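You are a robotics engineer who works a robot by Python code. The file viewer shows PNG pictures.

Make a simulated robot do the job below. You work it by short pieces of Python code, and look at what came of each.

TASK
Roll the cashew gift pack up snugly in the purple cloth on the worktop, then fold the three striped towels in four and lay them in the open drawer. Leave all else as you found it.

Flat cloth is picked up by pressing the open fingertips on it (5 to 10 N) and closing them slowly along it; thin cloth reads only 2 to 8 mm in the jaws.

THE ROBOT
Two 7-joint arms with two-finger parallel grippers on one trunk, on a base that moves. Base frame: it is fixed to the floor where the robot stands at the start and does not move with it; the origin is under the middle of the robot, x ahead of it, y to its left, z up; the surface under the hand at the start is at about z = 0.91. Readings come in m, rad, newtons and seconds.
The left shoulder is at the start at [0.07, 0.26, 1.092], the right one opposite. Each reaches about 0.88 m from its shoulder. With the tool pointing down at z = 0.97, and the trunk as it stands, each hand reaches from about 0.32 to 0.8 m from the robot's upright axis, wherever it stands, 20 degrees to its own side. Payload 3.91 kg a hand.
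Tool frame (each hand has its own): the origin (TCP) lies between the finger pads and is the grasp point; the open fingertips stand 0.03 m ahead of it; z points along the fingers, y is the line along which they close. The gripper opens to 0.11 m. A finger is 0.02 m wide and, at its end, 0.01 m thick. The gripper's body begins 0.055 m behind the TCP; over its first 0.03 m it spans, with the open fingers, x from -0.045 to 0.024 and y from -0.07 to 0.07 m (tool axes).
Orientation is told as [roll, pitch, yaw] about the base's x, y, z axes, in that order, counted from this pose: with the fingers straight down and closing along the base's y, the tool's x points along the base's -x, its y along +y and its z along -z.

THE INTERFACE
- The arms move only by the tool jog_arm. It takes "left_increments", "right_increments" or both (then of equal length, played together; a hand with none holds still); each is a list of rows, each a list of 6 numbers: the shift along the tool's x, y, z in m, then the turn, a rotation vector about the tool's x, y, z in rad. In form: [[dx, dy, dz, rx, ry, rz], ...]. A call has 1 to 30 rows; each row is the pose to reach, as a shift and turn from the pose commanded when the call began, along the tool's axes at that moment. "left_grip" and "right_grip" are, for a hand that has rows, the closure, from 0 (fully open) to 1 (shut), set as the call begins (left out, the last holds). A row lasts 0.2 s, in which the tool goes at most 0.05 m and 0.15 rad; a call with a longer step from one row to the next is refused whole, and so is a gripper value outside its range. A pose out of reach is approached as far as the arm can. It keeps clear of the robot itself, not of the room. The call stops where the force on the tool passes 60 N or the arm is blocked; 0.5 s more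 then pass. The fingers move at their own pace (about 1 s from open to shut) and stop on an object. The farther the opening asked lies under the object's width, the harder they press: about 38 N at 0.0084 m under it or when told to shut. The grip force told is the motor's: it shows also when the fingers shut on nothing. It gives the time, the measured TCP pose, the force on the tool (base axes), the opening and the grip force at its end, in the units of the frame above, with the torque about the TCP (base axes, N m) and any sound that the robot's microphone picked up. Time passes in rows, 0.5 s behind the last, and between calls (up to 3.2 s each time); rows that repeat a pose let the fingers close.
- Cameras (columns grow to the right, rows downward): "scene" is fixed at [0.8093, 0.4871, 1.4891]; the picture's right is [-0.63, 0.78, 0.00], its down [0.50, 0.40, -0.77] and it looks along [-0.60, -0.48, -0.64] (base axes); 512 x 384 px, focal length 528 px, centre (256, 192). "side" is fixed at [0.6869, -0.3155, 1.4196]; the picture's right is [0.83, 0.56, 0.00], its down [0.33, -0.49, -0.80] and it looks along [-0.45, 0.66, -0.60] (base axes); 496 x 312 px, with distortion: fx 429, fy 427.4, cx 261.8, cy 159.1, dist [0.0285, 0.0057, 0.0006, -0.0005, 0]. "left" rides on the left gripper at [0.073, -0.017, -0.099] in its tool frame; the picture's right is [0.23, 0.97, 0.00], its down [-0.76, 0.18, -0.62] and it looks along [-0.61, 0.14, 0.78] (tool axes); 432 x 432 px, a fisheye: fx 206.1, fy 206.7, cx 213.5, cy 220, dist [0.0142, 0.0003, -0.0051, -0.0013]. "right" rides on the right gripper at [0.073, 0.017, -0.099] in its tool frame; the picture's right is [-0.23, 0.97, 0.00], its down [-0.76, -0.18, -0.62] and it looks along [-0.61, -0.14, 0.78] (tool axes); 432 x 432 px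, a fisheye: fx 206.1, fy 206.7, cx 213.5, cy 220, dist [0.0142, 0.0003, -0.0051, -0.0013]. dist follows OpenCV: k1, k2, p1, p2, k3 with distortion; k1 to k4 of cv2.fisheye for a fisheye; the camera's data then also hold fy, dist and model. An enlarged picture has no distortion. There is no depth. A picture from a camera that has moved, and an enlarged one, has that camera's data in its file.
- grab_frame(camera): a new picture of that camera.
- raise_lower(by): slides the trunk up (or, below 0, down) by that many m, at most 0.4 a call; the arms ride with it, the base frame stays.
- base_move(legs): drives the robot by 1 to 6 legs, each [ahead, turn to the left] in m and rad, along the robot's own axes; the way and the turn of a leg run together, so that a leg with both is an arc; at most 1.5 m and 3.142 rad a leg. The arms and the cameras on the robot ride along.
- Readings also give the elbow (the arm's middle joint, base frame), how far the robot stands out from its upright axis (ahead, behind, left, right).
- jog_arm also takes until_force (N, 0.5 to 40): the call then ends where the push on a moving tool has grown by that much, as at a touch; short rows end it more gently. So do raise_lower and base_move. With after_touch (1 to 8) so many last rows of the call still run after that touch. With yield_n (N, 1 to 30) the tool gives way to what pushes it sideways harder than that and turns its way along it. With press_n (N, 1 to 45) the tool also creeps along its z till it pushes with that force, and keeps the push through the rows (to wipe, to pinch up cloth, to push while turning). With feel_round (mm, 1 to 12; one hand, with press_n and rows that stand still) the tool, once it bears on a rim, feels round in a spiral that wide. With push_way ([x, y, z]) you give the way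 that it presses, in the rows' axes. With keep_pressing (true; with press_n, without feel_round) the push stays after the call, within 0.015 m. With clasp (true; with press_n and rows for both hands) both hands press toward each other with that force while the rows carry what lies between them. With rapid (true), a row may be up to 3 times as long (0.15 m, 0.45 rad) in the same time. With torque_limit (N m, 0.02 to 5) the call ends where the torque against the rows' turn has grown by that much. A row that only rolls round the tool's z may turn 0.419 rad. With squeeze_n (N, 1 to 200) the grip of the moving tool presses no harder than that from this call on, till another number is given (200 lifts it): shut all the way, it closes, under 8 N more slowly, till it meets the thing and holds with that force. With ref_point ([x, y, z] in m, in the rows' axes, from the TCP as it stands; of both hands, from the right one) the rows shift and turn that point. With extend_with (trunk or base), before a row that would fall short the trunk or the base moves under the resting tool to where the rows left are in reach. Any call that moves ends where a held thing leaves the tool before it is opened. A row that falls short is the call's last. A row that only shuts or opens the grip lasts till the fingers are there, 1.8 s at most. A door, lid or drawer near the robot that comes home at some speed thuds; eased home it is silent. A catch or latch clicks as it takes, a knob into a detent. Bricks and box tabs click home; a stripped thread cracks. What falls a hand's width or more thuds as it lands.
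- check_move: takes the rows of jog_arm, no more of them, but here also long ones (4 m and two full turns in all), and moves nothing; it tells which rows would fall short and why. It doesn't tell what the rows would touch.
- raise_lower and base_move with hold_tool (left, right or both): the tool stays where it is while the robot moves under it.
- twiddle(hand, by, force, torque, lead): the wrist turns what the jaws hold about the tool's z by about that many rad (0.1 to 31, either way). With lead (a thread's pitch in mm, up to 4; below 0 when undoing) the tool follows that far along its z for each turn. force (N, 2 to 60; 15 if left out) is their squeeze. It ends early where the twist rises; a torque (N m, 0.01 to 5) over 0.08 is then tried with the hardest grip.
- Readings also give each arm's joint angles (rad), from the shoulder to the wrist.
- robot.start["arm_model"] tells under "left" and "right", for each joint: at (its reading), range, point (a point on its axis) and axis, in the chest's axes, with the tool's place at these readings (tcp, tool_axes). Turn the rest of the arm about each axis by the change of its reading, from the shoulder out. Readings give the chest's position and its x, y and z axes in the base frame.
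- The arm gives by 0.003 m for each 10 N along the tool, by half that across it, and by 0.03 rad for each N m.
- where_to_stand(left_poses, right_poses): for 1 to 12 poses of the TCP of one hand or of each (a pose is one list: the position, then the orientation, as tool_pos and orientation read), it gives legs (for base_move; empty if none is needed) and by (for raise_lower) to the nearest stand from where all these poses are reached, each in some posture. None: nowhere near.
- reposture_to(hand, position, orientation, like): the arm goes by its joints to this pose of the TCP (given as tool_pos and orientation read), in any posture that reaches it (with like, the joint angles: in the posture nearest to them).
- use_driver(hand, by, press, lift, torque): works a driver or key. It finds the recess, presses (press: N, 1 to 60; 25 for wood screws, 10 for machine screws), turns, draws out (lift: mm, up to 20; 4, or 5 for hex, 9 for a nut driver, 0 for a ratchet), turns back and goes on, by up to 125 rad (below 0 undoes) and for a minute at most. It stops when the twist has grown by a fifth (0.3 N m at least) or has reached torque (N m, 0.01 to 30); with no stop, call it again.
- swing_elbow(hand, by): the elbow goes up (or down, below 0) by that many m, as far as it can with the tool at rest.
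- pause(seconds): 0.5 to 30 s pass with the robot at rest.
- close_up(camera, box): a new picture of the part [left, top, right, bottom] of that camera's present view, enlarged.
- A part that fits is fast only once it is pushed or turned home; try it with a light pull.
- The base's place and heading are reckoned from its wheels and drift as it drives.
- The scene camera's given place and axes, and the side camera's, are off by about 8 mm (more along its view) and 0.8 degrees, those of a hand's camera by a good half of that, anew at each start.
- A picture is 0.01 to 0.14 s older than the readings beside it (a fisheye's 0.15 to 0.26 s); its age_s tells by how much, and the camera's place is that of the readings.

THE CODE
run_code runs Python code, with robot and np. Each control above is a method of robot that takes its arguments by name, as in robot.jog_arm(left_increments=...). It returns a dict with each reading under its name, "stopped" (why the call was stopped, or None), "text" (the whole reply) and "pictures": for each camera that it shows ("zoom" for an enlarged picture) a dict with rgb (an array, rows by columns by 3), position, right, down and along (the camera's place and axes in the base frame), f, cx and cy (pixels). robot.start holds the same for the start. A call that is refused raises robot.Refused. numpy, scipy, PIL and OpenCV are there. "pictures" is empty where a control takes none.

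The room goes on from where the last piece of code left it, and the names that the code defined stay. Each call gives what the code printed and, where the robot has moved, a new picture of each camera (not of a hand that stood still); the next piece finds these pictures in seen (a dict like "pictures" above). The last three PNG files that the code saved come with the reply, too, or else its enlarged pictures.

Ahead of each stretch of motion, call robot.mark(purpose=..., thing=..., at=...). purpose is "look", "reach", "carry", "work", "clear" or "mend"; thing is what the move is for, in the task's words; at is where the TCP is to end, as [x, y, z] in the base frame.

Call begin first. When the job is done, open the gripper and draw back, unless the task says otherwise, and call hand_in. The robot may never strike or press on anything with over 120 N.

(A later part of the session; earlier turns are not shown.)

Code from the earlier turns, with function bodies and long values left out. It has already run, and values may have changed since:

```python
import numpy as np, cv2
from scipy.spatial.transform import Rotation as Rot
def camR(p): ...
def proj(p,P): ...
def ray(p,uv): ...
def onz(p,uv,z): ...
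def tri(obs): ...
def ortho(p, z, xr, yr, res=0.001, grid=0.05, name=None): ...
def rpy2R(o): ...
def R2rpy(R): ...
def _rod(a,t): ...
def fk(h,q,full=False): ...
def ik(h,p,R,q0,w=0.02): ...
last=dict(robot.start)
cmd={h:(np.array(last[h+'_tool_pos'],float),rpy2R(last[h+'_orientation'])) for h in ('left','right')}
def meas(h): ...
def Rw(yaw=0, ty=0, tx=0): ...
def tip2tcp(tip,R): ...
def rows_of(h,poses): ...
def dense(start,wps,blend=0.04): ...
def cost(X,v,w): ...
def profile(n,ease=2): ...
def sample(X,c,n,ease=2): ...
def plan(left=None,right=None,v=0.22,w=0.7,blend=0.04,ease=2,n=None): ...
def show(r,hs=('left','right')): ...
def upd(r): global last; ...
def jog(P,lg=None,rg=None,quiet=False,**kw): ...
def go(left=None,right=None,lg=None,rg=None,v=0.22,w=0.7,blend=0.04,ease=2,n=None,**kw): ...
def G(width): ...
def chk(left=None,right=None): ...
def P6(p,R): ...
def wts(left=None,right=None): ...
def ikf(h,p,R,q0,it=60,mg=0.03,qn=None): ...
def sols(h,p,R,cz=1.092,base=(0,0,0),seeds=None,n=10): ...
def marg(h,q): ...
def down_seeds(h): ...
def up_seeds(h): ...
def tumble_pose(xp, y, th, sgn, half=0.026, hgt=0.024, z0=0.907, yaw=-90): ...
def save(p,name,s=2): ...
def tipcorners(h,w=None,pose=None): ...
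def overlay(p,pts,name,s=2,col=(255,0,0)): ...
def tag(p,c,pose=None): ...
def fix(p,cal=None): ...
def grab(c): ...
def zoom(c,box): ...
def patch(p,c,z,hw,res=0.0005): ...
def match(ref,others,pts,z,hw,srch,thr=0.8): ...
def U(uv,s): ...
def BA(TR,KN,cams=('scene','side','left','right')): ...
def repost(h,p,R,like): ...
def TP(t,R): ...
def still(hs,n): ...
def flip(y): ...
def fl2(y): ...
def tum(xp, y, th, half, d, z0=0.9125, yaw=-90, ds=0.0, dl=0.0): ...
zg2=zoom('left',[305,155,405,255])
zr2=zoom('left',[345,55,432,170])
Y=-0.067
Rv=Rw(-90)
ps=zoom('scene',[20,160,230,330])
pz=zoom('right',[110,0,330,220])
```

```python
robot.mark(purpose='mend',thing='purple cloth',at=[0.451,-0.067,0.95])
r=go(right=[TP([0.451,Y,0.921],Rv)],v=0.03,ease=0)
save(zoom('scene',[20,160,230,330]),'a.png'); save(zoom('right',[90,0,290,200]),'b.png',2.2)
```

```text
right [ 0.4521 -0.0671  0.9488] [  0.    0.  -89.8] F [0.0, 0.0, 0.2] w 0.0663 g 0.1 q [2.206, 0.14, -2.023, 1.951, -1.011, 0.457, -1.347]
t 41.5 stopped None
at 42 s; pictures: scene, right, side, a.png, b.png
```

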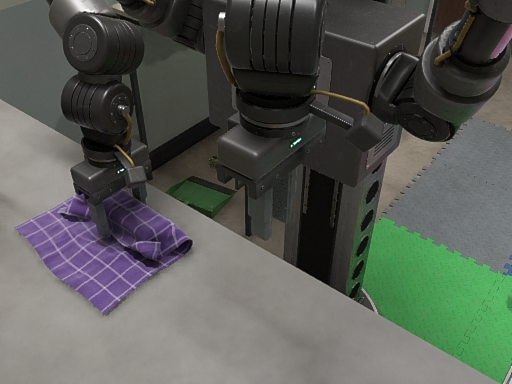

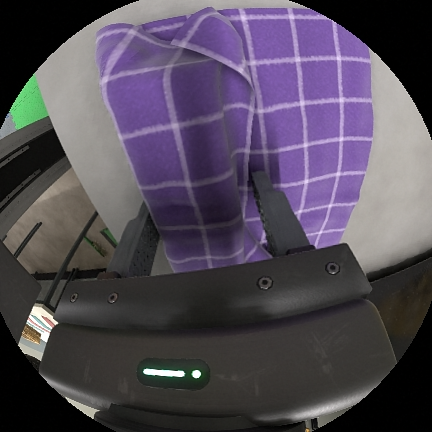

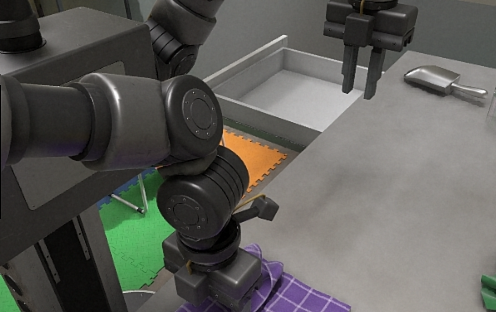

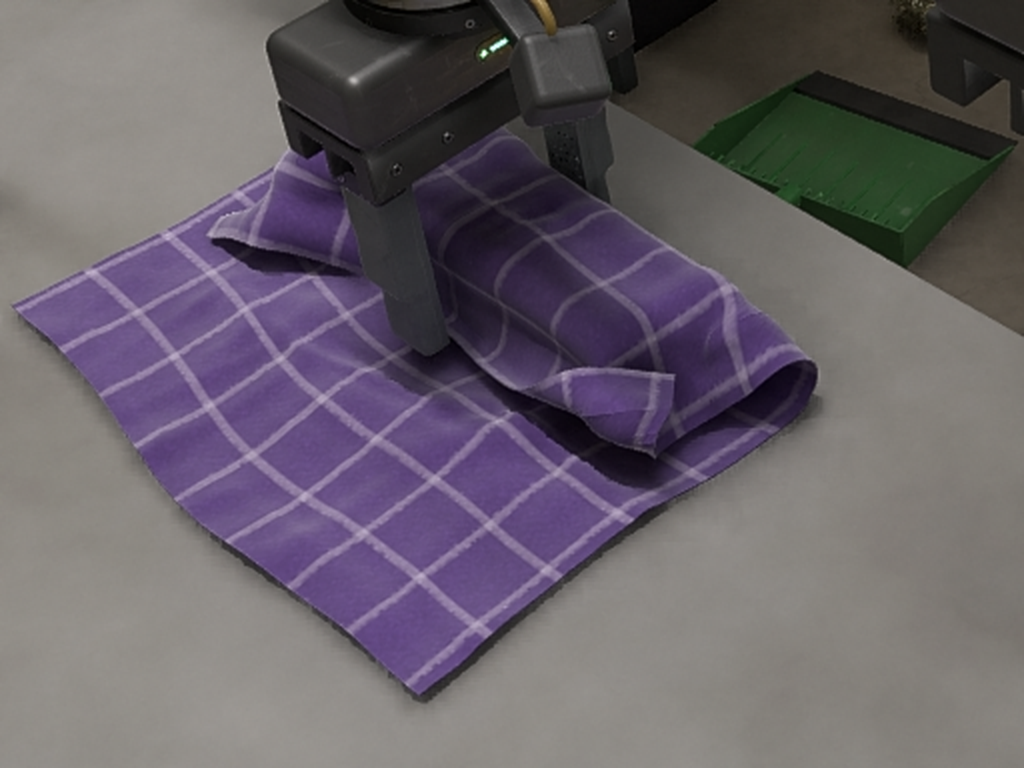

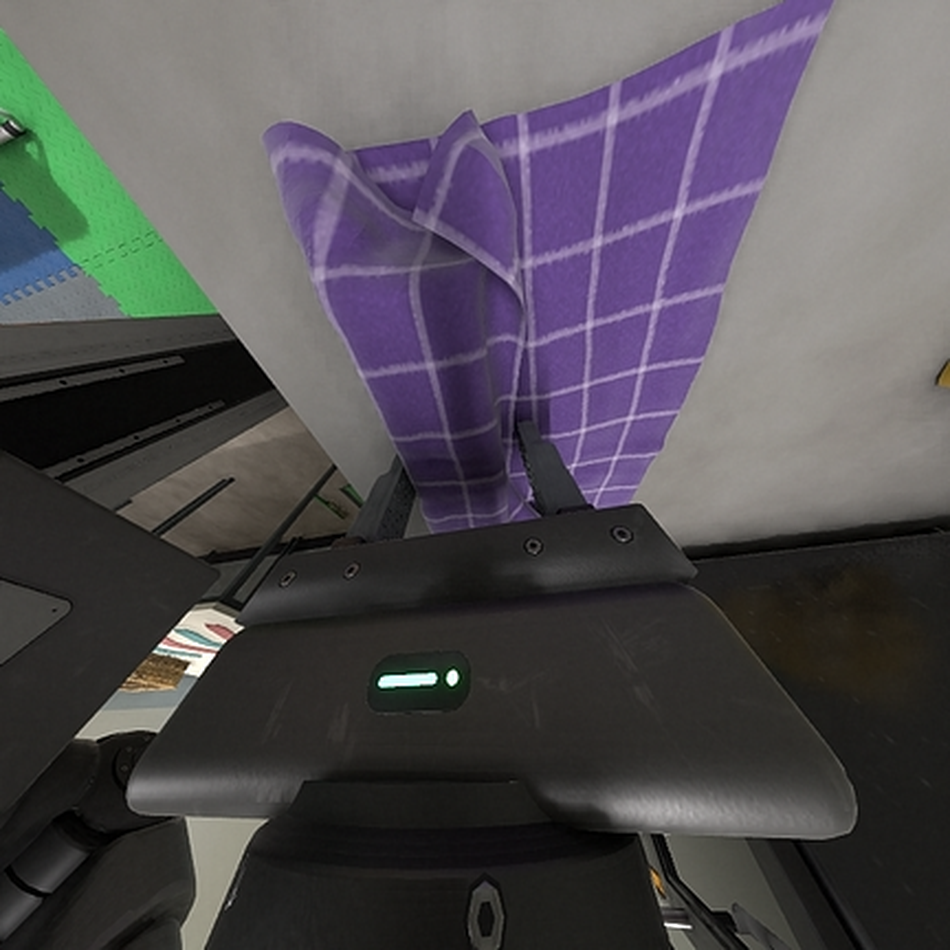

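```python
def sync(*hs):
    for h in hs or ('left','right'):
        mp,mR=meas(h); p,R=cmd[h]
        if np.linalg.norm(mp-p)>0.0012: p=mp
        if Rot.from_matrix(mR@R.T).magnitude()>0.01: R=mR
        cmd[h]=(p,R)
sync()
robot.mark(purpose='reach',thing='cashew gift pack',at=[0.452,-0.067,0.9685])
r=go(right=[TP([0.454,Y,0.926],Rv),TP([0.453,Y,0.9385],Rv)],rg=G(0.078),v=0.04,ease=0,blend=0.005,quiet=True)
r=jog(still(['right'],1),rg=1,squeeze_n=12)
r=jog(still(['right'],1)) if r['right_grip_force']<5 else r
save(zoom('scene',[20,160,230,330]),'a.png')
```

```text
right [ 0.4525 -0.067   0.968 ] [ -0.1   0.  -89.8] F [-0.5, -0.3, 0.6] w 0.0524 g 10.2 q [2.239, 0.145, -2.005, 1.936, -1.028, 0.508, -1.36]
t 45.5 stopped None
at 46 s; pictures: scene, right, side, a.png
```

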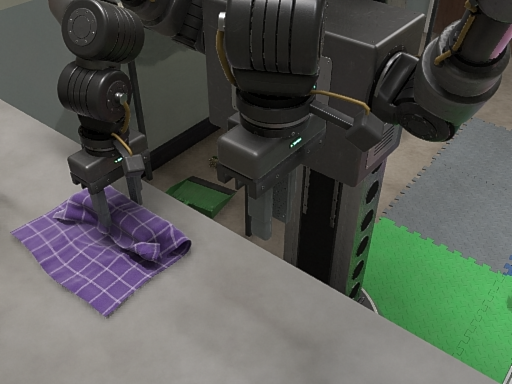

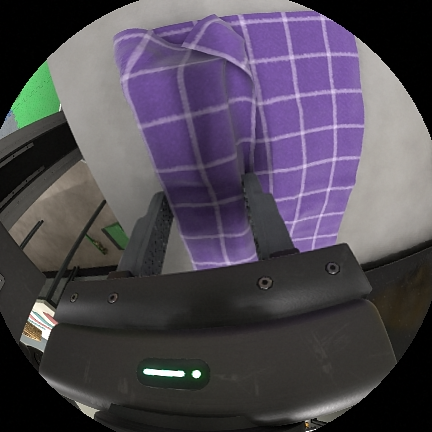

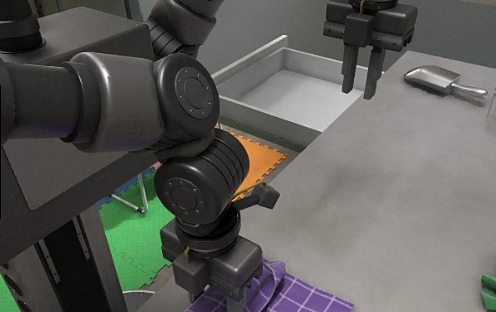

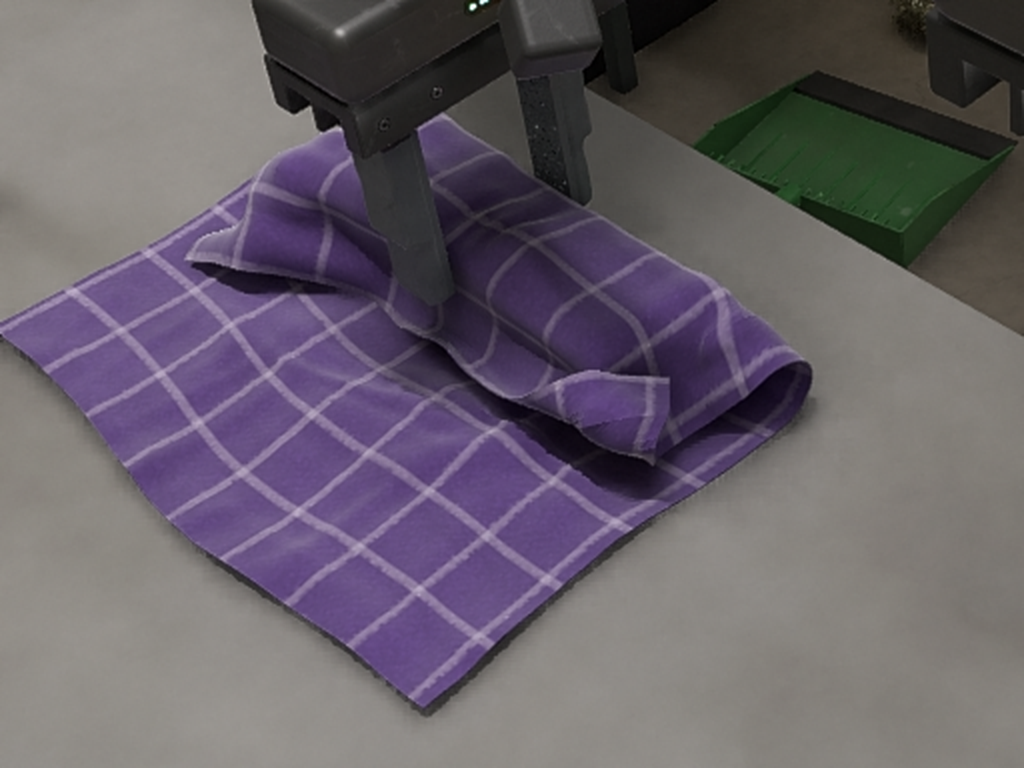

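```python
sync()
W=[tum(0.4775-0.0775*min(1,th/50),Y,th,0.025,0.026,z0=0.912+dz) for th,dz in ((3,0.002),(12,0.002),(24,0.002),(36,0.0015),(48,0.001),(56,0),(65,-0.0005))]
r=chk(right=W)
if 'every row' in r['text']:
    robot.mark(purpose='work',thing='cashew gift pack',at=list(W[-1][0]))
    r=go(right=W,v=0.08,w=0.45,blend=0.01)
    save(zoom('scene',[20,150,230,320]),'a.png'); save(zoom('right',[90,0,290,200]),'b.png',2.2)
```

```text
every row is in reach
right [ 0.4397 -0.0671  0.9579] [-65.3  -0.1 -89.9] F [0.8, 0.0, 0.8] w 0.0524 g 9.8 q [2.016, -0.093, -2.566, 1.328, -0.389, 1.792, -1.374]
t 48.9 stopped None
at 49 s; pictures: scene, right, side, a.png, b.png
```

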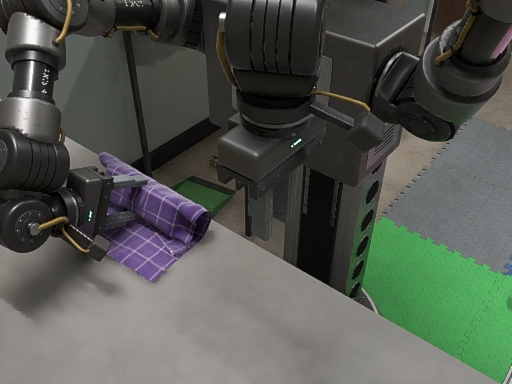

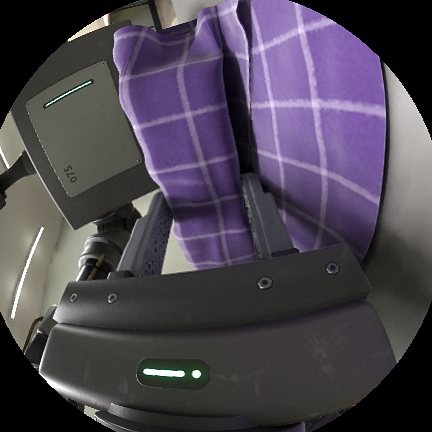

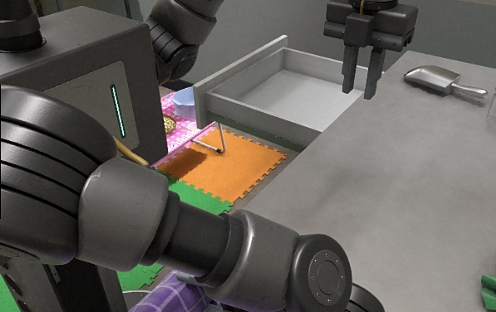

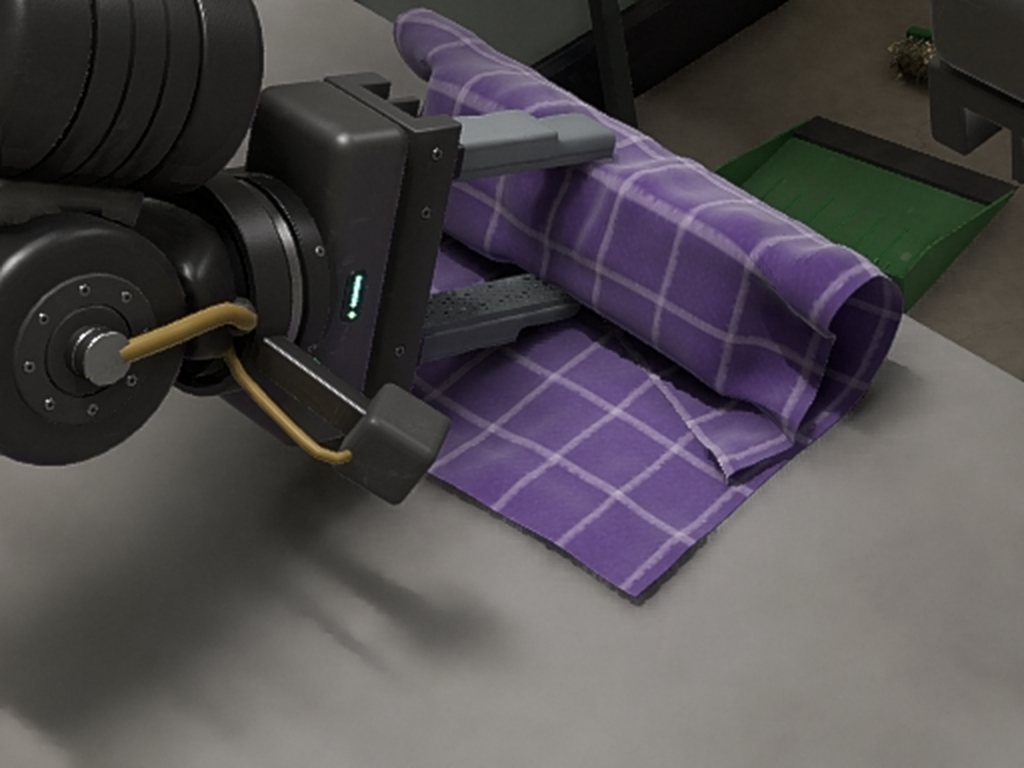

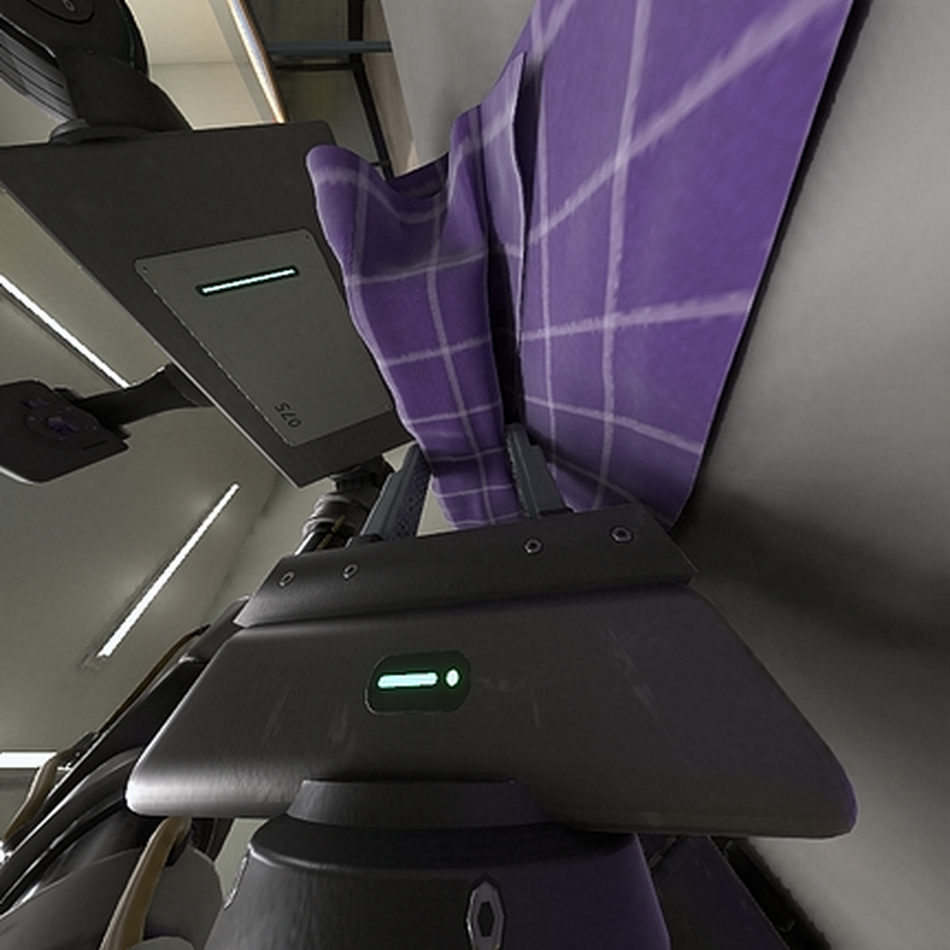

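```python
def lowtip(x,z,th,wd):
    # pose from the inner edge of the front (lower) fingertip
    R=Rw(-90,th); return (np.array([x,Y,z])-R[:,1]*wd/2-0.03*R[:,2],R)
p,R=cmd['right']; lt=p+0.03*R[:,2]+R[:,1]*0.0524/2; print(lt)
W=[lowtip(lt[0]+0.004,lt[2]-0.001,65,0.058),lowtip(lt[0]+0.016,lt[2]-0.0005,61,0.058),lowtip(lt[0]+0.028,lt[2]+0.006,54,0.058),lowtip(lt[0]+0.04,lt[2]+0.035,35,0.058),TP([0.43,Y,0.988],Rw(-90,10)),TP([0.421,Y,0.985],Rv)]
r=chk(right=W)
robot.mark(purpose='clear',thing='cashew gift pack',at=list(W[-1][0]))
r=jog(still(['right'],1),rg=G(0.058),quiet=True)
r=go(right=W,v=0.09,w=0.55,blend=0.01)
save(zoom('scene',[20,150,230,320]),'a.png'); pr=grab('right'); ortho(pr,0.965,(0.34,0.56),(-0.2,0.08),0.0003,grid=0.02,name='c.png')
```

```text
[ 0.4241 -0.067   0.9214]
right hand would fall short: row 4, 5, 6 (row 4: joint 3, 5 at its end (1 is at the shoulder); short by 0.014 m and 0.157 rad; another posture of the arm reaches the last pose; with extend_with the robot looks for a place from which the rows are in reach)
resync right 0.0498 0.789
clock: 51.7
left_tool_pos: [0.4795, 0.2509, 1.1473]
left_orientation: [-0.002, -0.002, -1.569]
left_ft_force: [0.2, -0.4, -0.1]
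left_torque: [0.04, 0.02, 0.0]
left_width: 0.0238
left_grip_force: 0.0
left_joint angles: [2.67, 0.382, -2.334, 1.714, -1.239, 0.942, 1.093]
left_elbow: [0.252, 0.38, 1.402]
right_tool_pos: [0.4586, -0.0669, 0.9823]
right_orientation: [-0.789, -0.002, -1.569]
right_ft_force: [0.1, -0.2, 0.1]
right_torque: [0.02, 0.0, -0.02]
right_width: 0.0583
right_grip_force: 0.0
right_joint angles: [1.93, 0.007, -2.56, 1.189, 1.459, 1.808, 0.421]
right_elbow: [0.434, -0.246, 1.2]
r
right [ 0.4586 -0.0669  0.9823] [-45.2  -0.1 -89.9] F [0.1, -0.2, 0.1] w 0.0583 g 0.0 q [1.93, 0.007, -2.56, 1.189, 1.459, 1.808, 0.421]
t 51.7 stopped None
at 52 s; pictures: scene, right, side, a.png, c.png
```

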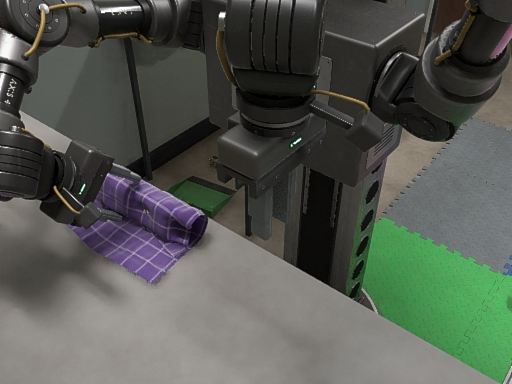

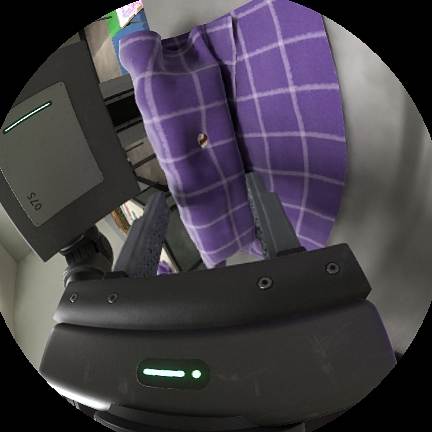

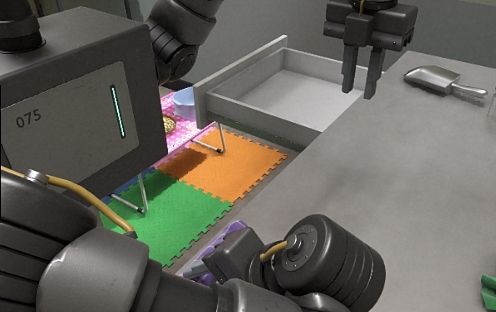

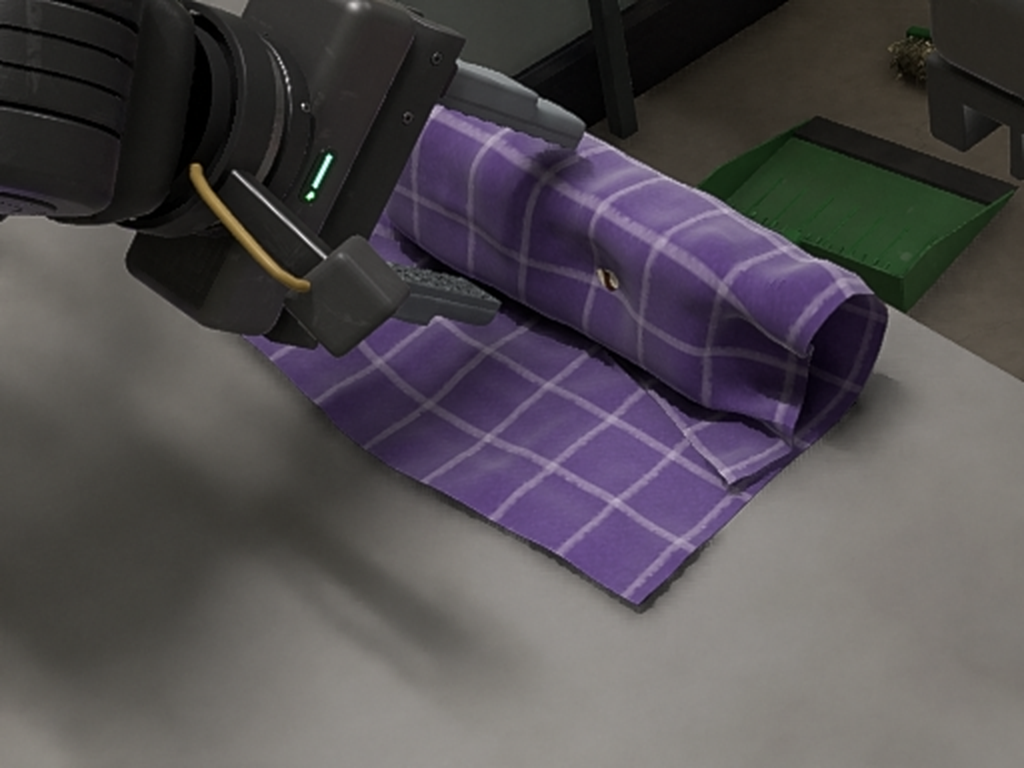

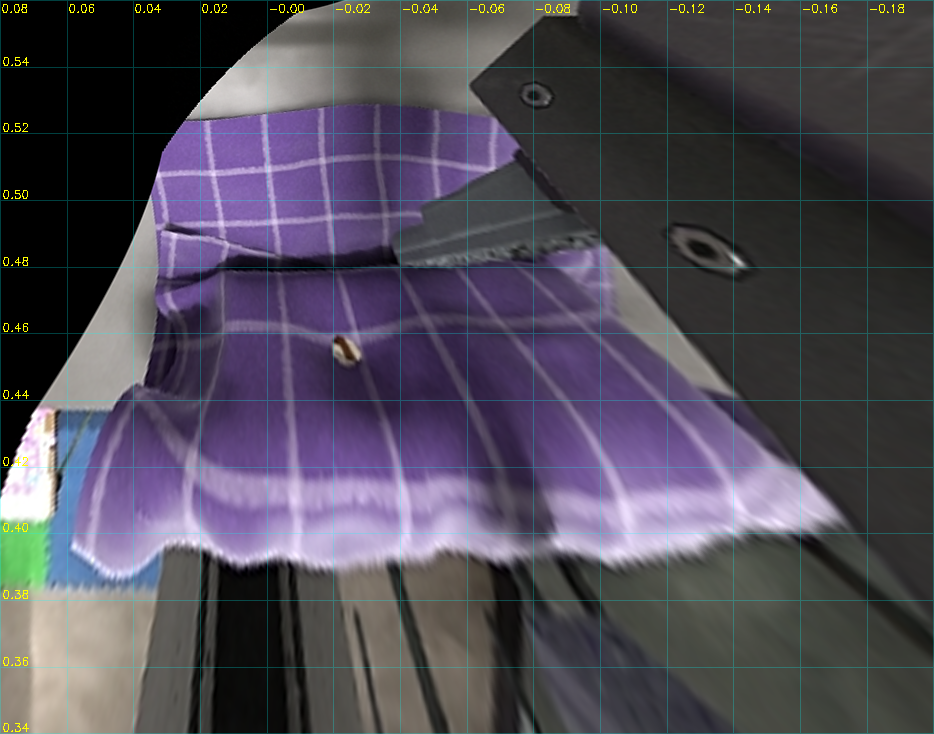

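```python
def qnow(h): return np.array(last[h+'_joint angles'],float)
def CH(): return np.array(last['chest position'],float),np.array(last['chest axes'],float).T
def fkw(h,q):
    c,B=CH(); p,R,pts,axs=fk(h,q,True); return c+B@p,B@R,c+pts@B.T
q0=qnow('right'); print(fkw('right',q0)[2][3:])
ps=zoom('scene',[20,150,230,320]); pz=zoom('right',[100,20,300,220])
save(pz,'a.png',2.2)
for z in (1.04,):
    S=sols('right',[0.43,Y,z],Rv,seeds=[[2.3,0.15,-2.1,1.9,-1.0,0.6,-1.4]]); q1=S[0]; print(q1)
    for t in np.linspace(0,1,11):
        p,R,pts=fkw('right',q0+(q1-q0)*t); print(round(t,1),p+0.03*R[:,2],R[:,2],'cam',p+R@[0.085,0.017,-0.099],'w5',pts[4])
chk(right=[(cmd['right'][0]+[-0.01,0,0.05],cmd['right'][1])])
```

```text
[[ 0.4334 -0.2461  1.2004]
 [ 0.6018 -0.1348  1.0819]
 [ 0.5928 -0.0661  1.1166]
 [ 0.5538 -0.0663  1.0778]]
[ 2.4193  0.1616 -1.984   1.9495 -1.0024  0.6824 -1.3305]
0.0 [ 0.4368 -0.0667  0.9615] [-0.7093 -0.003  -0.7049] cam [0.5399 0.0187 1.0404] w5 [ 0.6018 -0.1348  1.0819]
0.1 [ 0.4195 -0.0347  0.989 ] [-0.7696  0.0816 -0.6333] cam [0.5348 0.0395 1.0621] w5 [ 0.5887 -0.1262  1.1036]
0.2 [ 0.4075 -0.0039  1.0101] [-0.7923  0.1712 -0.5856] cam [0.5314 0.0578 1.0808] w5 [ 0.5737 -0.1176  1.1259]
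0.3 [0.3995 0.0229 1.0235] [-0.7811  0.2552 -0.5699] cam [0.5281 0.0721 1.0957] w5 [ 0.5566 -0.1093  1.1485]
0.4 [0.3949 0.0432 1.0287] [-0.7404  0.323  -0.5895] cam [0.5237 0.0816 1.1068] w5 [ 0.5375 -0.1016  1.1711]
0.5 [0.393  0.0544 1.0265] [-0.6737  0.3647 -0.6427] cam [0.517  0.0855 1.1149] w5 [ 0.5163 -0.0947  1.1935]
0.6 [0.3939 0.0543 1.019 ] [-0.5833  0.3718 -0.7222] cam [0.5076 0.0836 1.1208] w5 [ 0.493  -0.0888  1.2153]
0.7 [0.3977 0.0418 1.0093] [-0.47    0.3383 -0.8152] cam [0.4953 0.0758 1.1254] w5 [ 0.4679 -0.0841  1.2361]
0.8 [0.405  0.0165 1.0015] [-0.3339  0.2625 -0.9053] cam [0.4806 0.0623 1.1294] w5 [ 0.4409 -0.0808  1.2557]
0.9 [ 0.416  -0.0206  1.0001] [-0.1759  0.1471 -0.9734] cam [0.4642 0.043  1.1336] w5 [ 0.4124 -0.079   1.2737]
1.0 [ 0.4301 -0.0671  1.0097] [ 0.0001  0.0003 -1.    ] cam [0.447  0.0178 1.1387] w5 [ 0.3825 -0.0789  1.2898]
every row is in reach
at 52 s; pictures: scene, side, a.png
```

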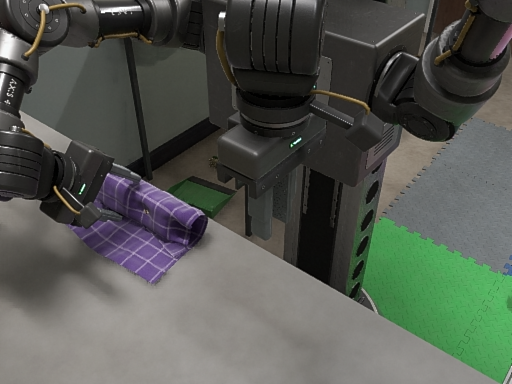

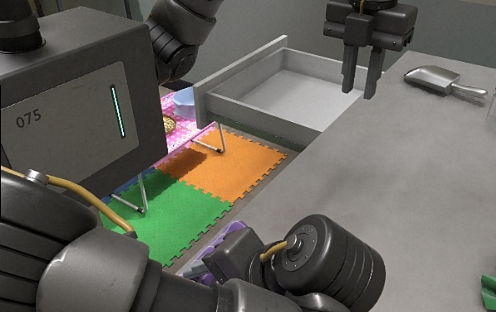

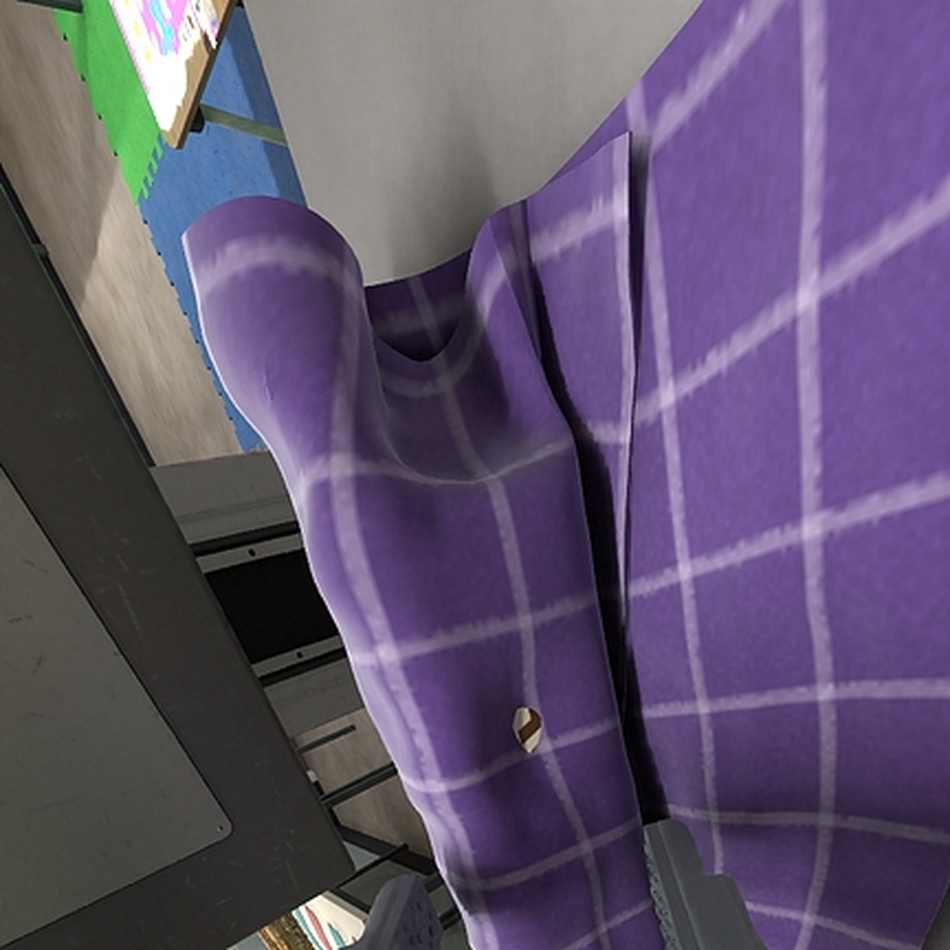

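```python
for a,b in (((662,238),(392,657)),((642,296),(527,614)),((603,205),(426,788)),((710,351),(491,481)),((728,287),(343,468)),((551,262),(580,862))):
    print(tri([(ps,U(a,2)),(pz,U(b,2.2))]))
print([onz(ps,U(uv,2),0.912) for uv in ((641,607),(430,484),(797,445))])
```

```text
(array([ 0.4212, -0.0087,  0.9694]), array([0.0004, 0.0004]))
(array([ 0.4339, -0.01  ,  0.9454]), array([0.0045, 0.0045]))
(array([ 0.4241, -0.035 ,  0.9737]), array([0.0009, 0.0009]))
(array([0.4269, 0.0152, 0.9353]), array([0., 0.]))
(array([0.4211, 0.0222, 0.9646]), array([0.0001, 0.0001]))
(array([ 0.4202, -0.0795,  0.9254]), array([0.0052, 0.0052]))
[array([0.5083, 0.064 , 0.912 ]), array([ 0.5158, -0.0312,  0.912 ]), array([0.4254, 0.0527, 0.912 ])]
at 52 s; pictures: none, as the robot has not moved
```

```python
robot.mark(purpose='mend',thing='cashew gift pack',at=[0.42,-0.067,1.05])
r=go(right=[(cmd['right'][0]+[-0.005,0,0.05],cmd['right'][1])],rg=G(0.07),v=0.15,ease=1)
try: r=repost('right',[0.42,Y,1.05],Rv,[2.42,0.16,-1.98,1.95,-1.0,0.68,-1.33])
except robot.Refused as e: print(e)
save(zoom('scene',[50,150,230,300]),'a.png'); pr=grab('right'); ortho(pr,0.965,(0.34,0.56),(-0.2,0.08),0.0003,grid=0.02,name='c.png'); save(zoom('side',[150,215,300,312]),'b.png')
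```

```text
right [ 0.4536 -0.0667  1.0327] [-45.2  -0.1 -89.9] F [0.5, -0.1, -0.2] w 0.0704 g 0.0 q [2.011, 0.072, -2.429, 1.262, 1.265, 1.861, 0.351]
t 52.8 stopped None
right [ 0.4198 -0.0673  1.0502] [  0.    0.2 -90. ] F [-0.3, 0.0, 0.0] w 0.0704 g 0.1 q [2.45, 0.171, -1.972, 1.974, -0.99, 0.703, -1.304]
t 56.1 stopped None
at 56 s; pictures: scene, right, side, a.png, c.png, b.png
```

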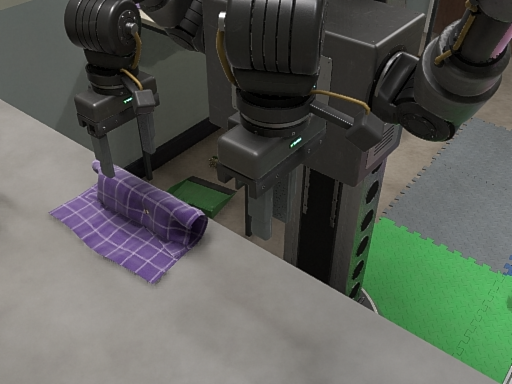

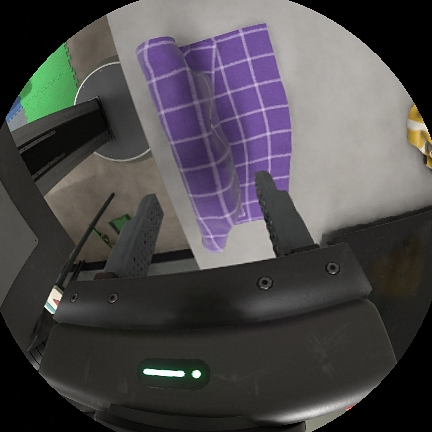

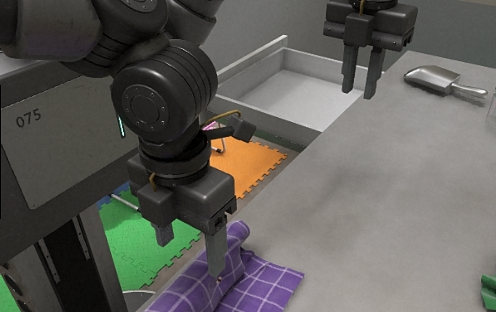

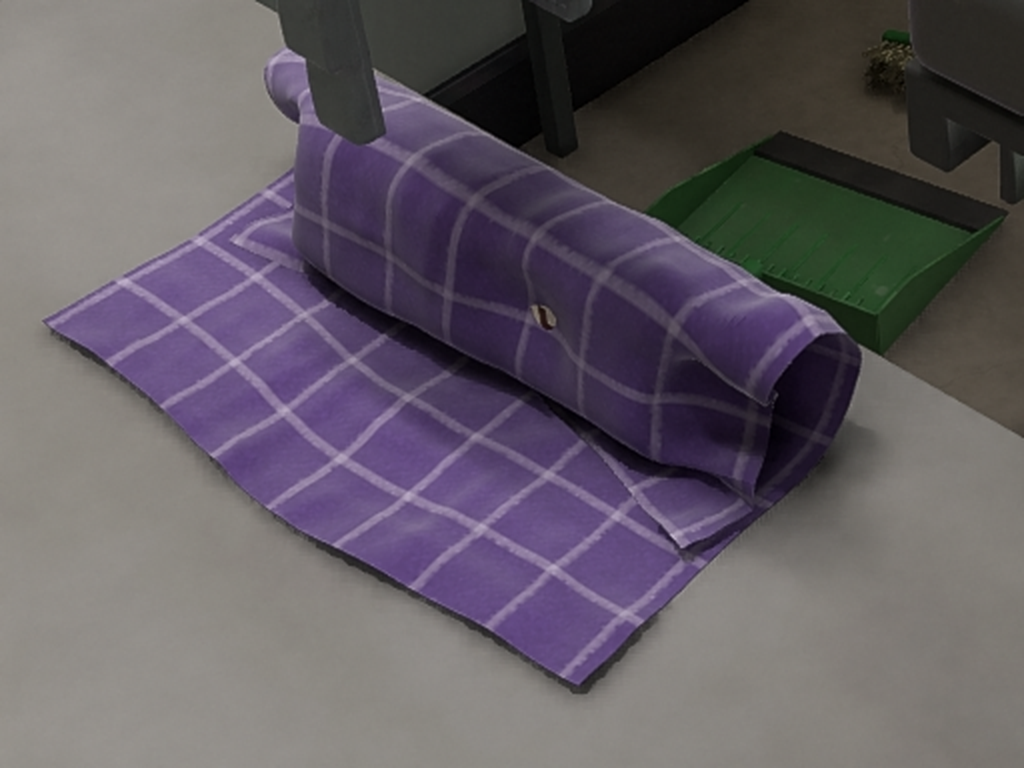

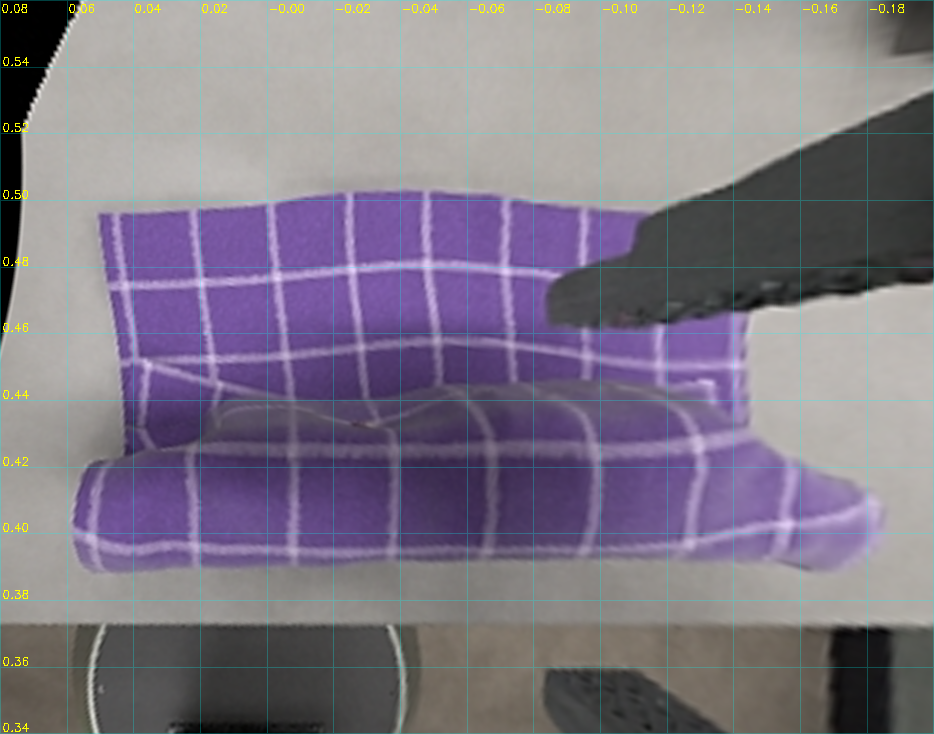

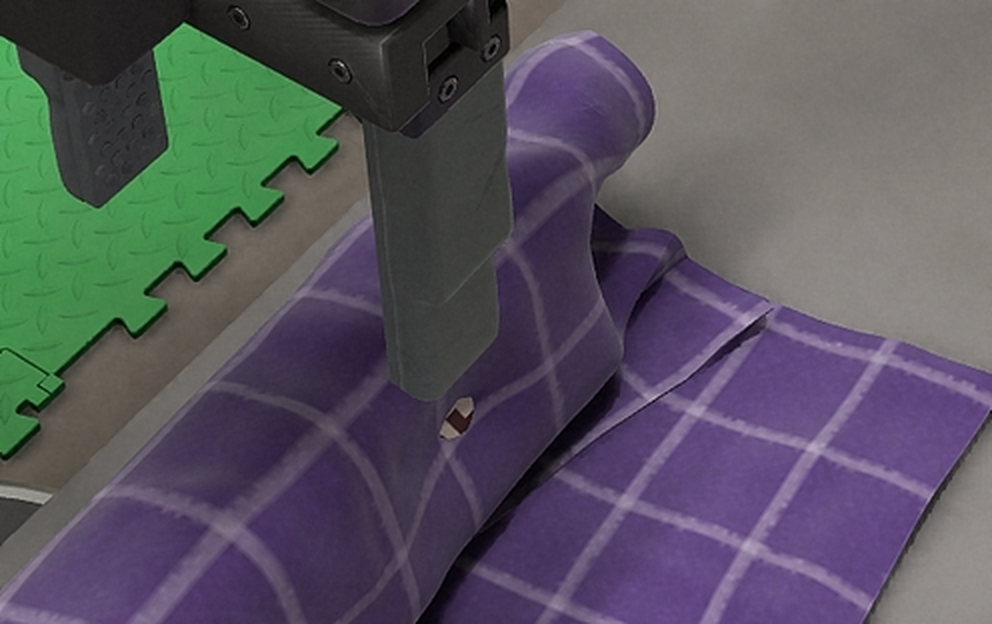

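```python
def ok(left=None,right=None,P=None):
    if P is None: P={h:W for h,W in (('left',left),('right',right)) if W}
    n=len(next(iter(P.values()))); idx=np.unique(np.linspace(0,n-1,min(n,30)).round().astype(int))
    r=robot.check_move(**{h+'_increments':rows_of(h,[P[h][i] for i in idx]) for h in P})
    g='every row is in reach' in r['text']
    if not g: print(r['text'][:330])
    return g
def tumble_path(x0,xp,half,d,thm,z0):
    W=[tum(x0+(xp-x0)*min(1,th/(0.8*thm)),Y,th,half,d,z0=z0+dz) for th,dz in zip(np.array([.05,.2,.4,.6,.8,1])*thm,(0.0015,0.0015,0.0015,0.001,0.0005,-0.0005))]
    return W
def exit_path(xp,half,d,thm,z0,wd,xe,ze):
    p,R=tum(xp,Y,thm,half,d,z0=z0-0.0005); lt=p+0.03*R[:,2]+R[:,1]*wd/2
    return [lowtip(lt[0]+0.012,lt[2]+0.002,thm-3,wd),lowtip(lt[0]+0.024,lt[2]+0.010,thm-12,wd),lowtip(lt[0]+0.032,lt[2]+0.03,thm-28,wd),TP([xe+0.005,Y,ze],Rw(-90,10)),TP([xe,Y,ze],Rv)]
for xp in (0.385,0.395,0.405,0.415):
  for thm in (48,54):
    A=[TP([0.415,Y,0.954],Rv)]+tumble_path(0.434,xp,0.019,0.04,thm,0.914)+exit_path(xp,0.019,0.04,thm,0.914,0.056,xp+0.027,0.975)
    print(xp,thm,ok(right=A))
```

```text
0.385 48 True
0.385 54 True
0.395 48 True
0.395 54 True
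0.405 48 True
0.405 54 True
0.415 48 True
right hand would fall short: row 7, 8 (row 7: joint 3 at its end (1 is at the shoulder); short by 0.004 m and 0.035 rad; another posture of the arm reaches the last pose; with extend_with the robot looks for a place from which the rows are in reach)
0.415 54 False
at 56 s; pictures: scene, side
```

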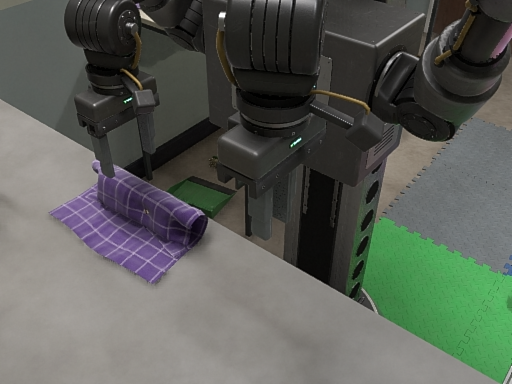

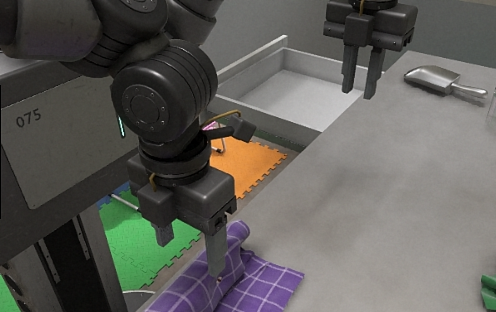

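```python
sync()
robot.mark(purpose='reach',thing='cashew gift pack',at=[0.415,Y,0.983])
r=go(right=[TP([0.418,Y,0.975],Rv),TP([0.415,Y,0.953],Rv)],v=0.12,ease=1,quiet=True)
r=jog(still(['right'],1),rg=1,squeeze_n=12)
if r['right_grip_force']<6: r=jog(still(['right'],1))
wd=r['right_width']
W=tumble_path(0.415+wd/2-0.001,0.40,wd/2-0.001,0.039,53,0.914)
if 0.034<wd<0.046 and ok(right=W):
    robot.mark(purpose='work',thing='cashew gift pack',at=list(W[-1][0]))
    r=go(right=W,v=0.08,w=0.45,blend=0.01)
save(zoom('scene',[50,150,230,300]),'a.png')
```

```text
right [ 0.4144 -0.0667  0.9831] [  0.2  -0.3 -90.1] F [0.6, 0.0, 0.4] w 0.0391 g 11.1 q [2.323, 0.15, -1.99, 2.068, -0.962, 0.517, -1.218]
t 60.4 stopped None
right [ 0.4447 -0.0671  0.9705] [-53.3  -0.2 -90.1] F [1.2, 0.0, 3.0] w 0.0384 g 10.7 q [2.112, -0.15, -2.527, 1.349, -0.873, 1.656, -1.812]
t 63.4 stopped None
at 64 s; pictures: scene, right, side, a.png
```

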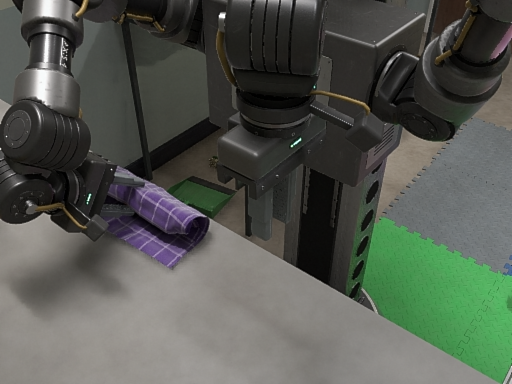

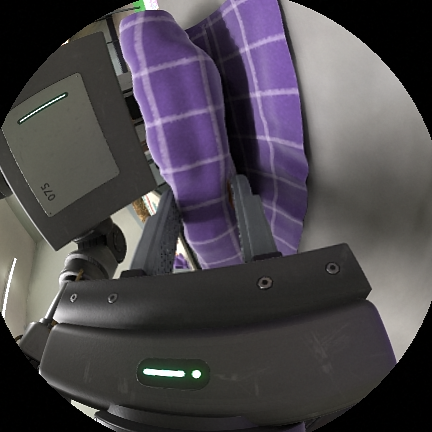

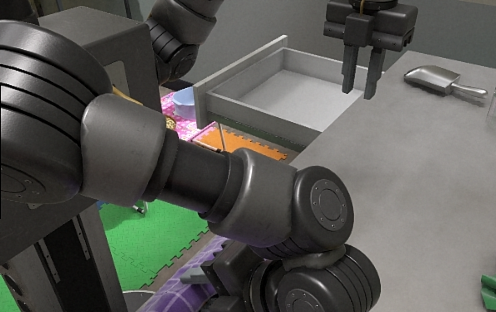

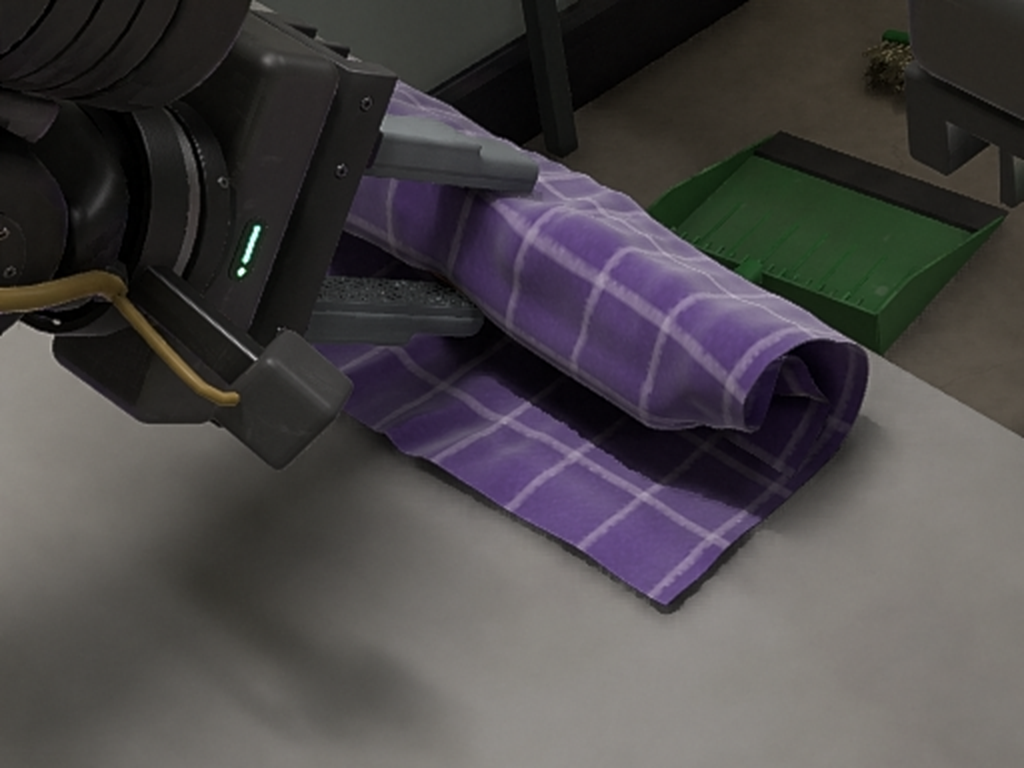

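```python
def exit_now(thm,wd,xe,ze):
    p,R=cmd['right']; lt=p+0.03*R[:,2]+R[:,1]*wd/2
    return [lowtip(lt[0]+0.012,lt[2]+0.002,thm-2,wd),lowtip(lt[0]+0.024,lt[2]+0.010,thm-11,wd),lowtip(lt[0]+0.032,lt[2]+0.032,thm-28,wd),TP([xe+0.005,Y,ze],Rw(-90,10)),TP([xe,Y,ze],Rv)]
P=plan(right=exit_now(53,0.056,0.428,0.985),v=0.09,w=0.55,blend=0.01)
if ok(P=P):
    robot.mark(purpose='clear',thing='cashew gift pack',at=list(P['right'][-1][0]))
    r=jog(still(['right'],1),rg=G(0.056),quiet=True)
    r=jog(P)
save(zoom('scene',[50,150,230,300]),'a.png'); pr=grab('right'); ortho(pr,0.95,(0.34,0.56),(-0.2,0.08),0.0003,grid=0.02,name='c.png')
```

```text
right [ 0.4275 -0.0664  1.0146] [  0.1  -0.4 -90.1] F [-0.2, 0.1, 0.2] w 0.0564 g 0.1 q [2.396, 0.143, -2.023, 1.991, -0.946, 0.621, -1.283]
t 67.9 stopped None
at 68 s; pictures: scene, right, side, a.png, c.png
```

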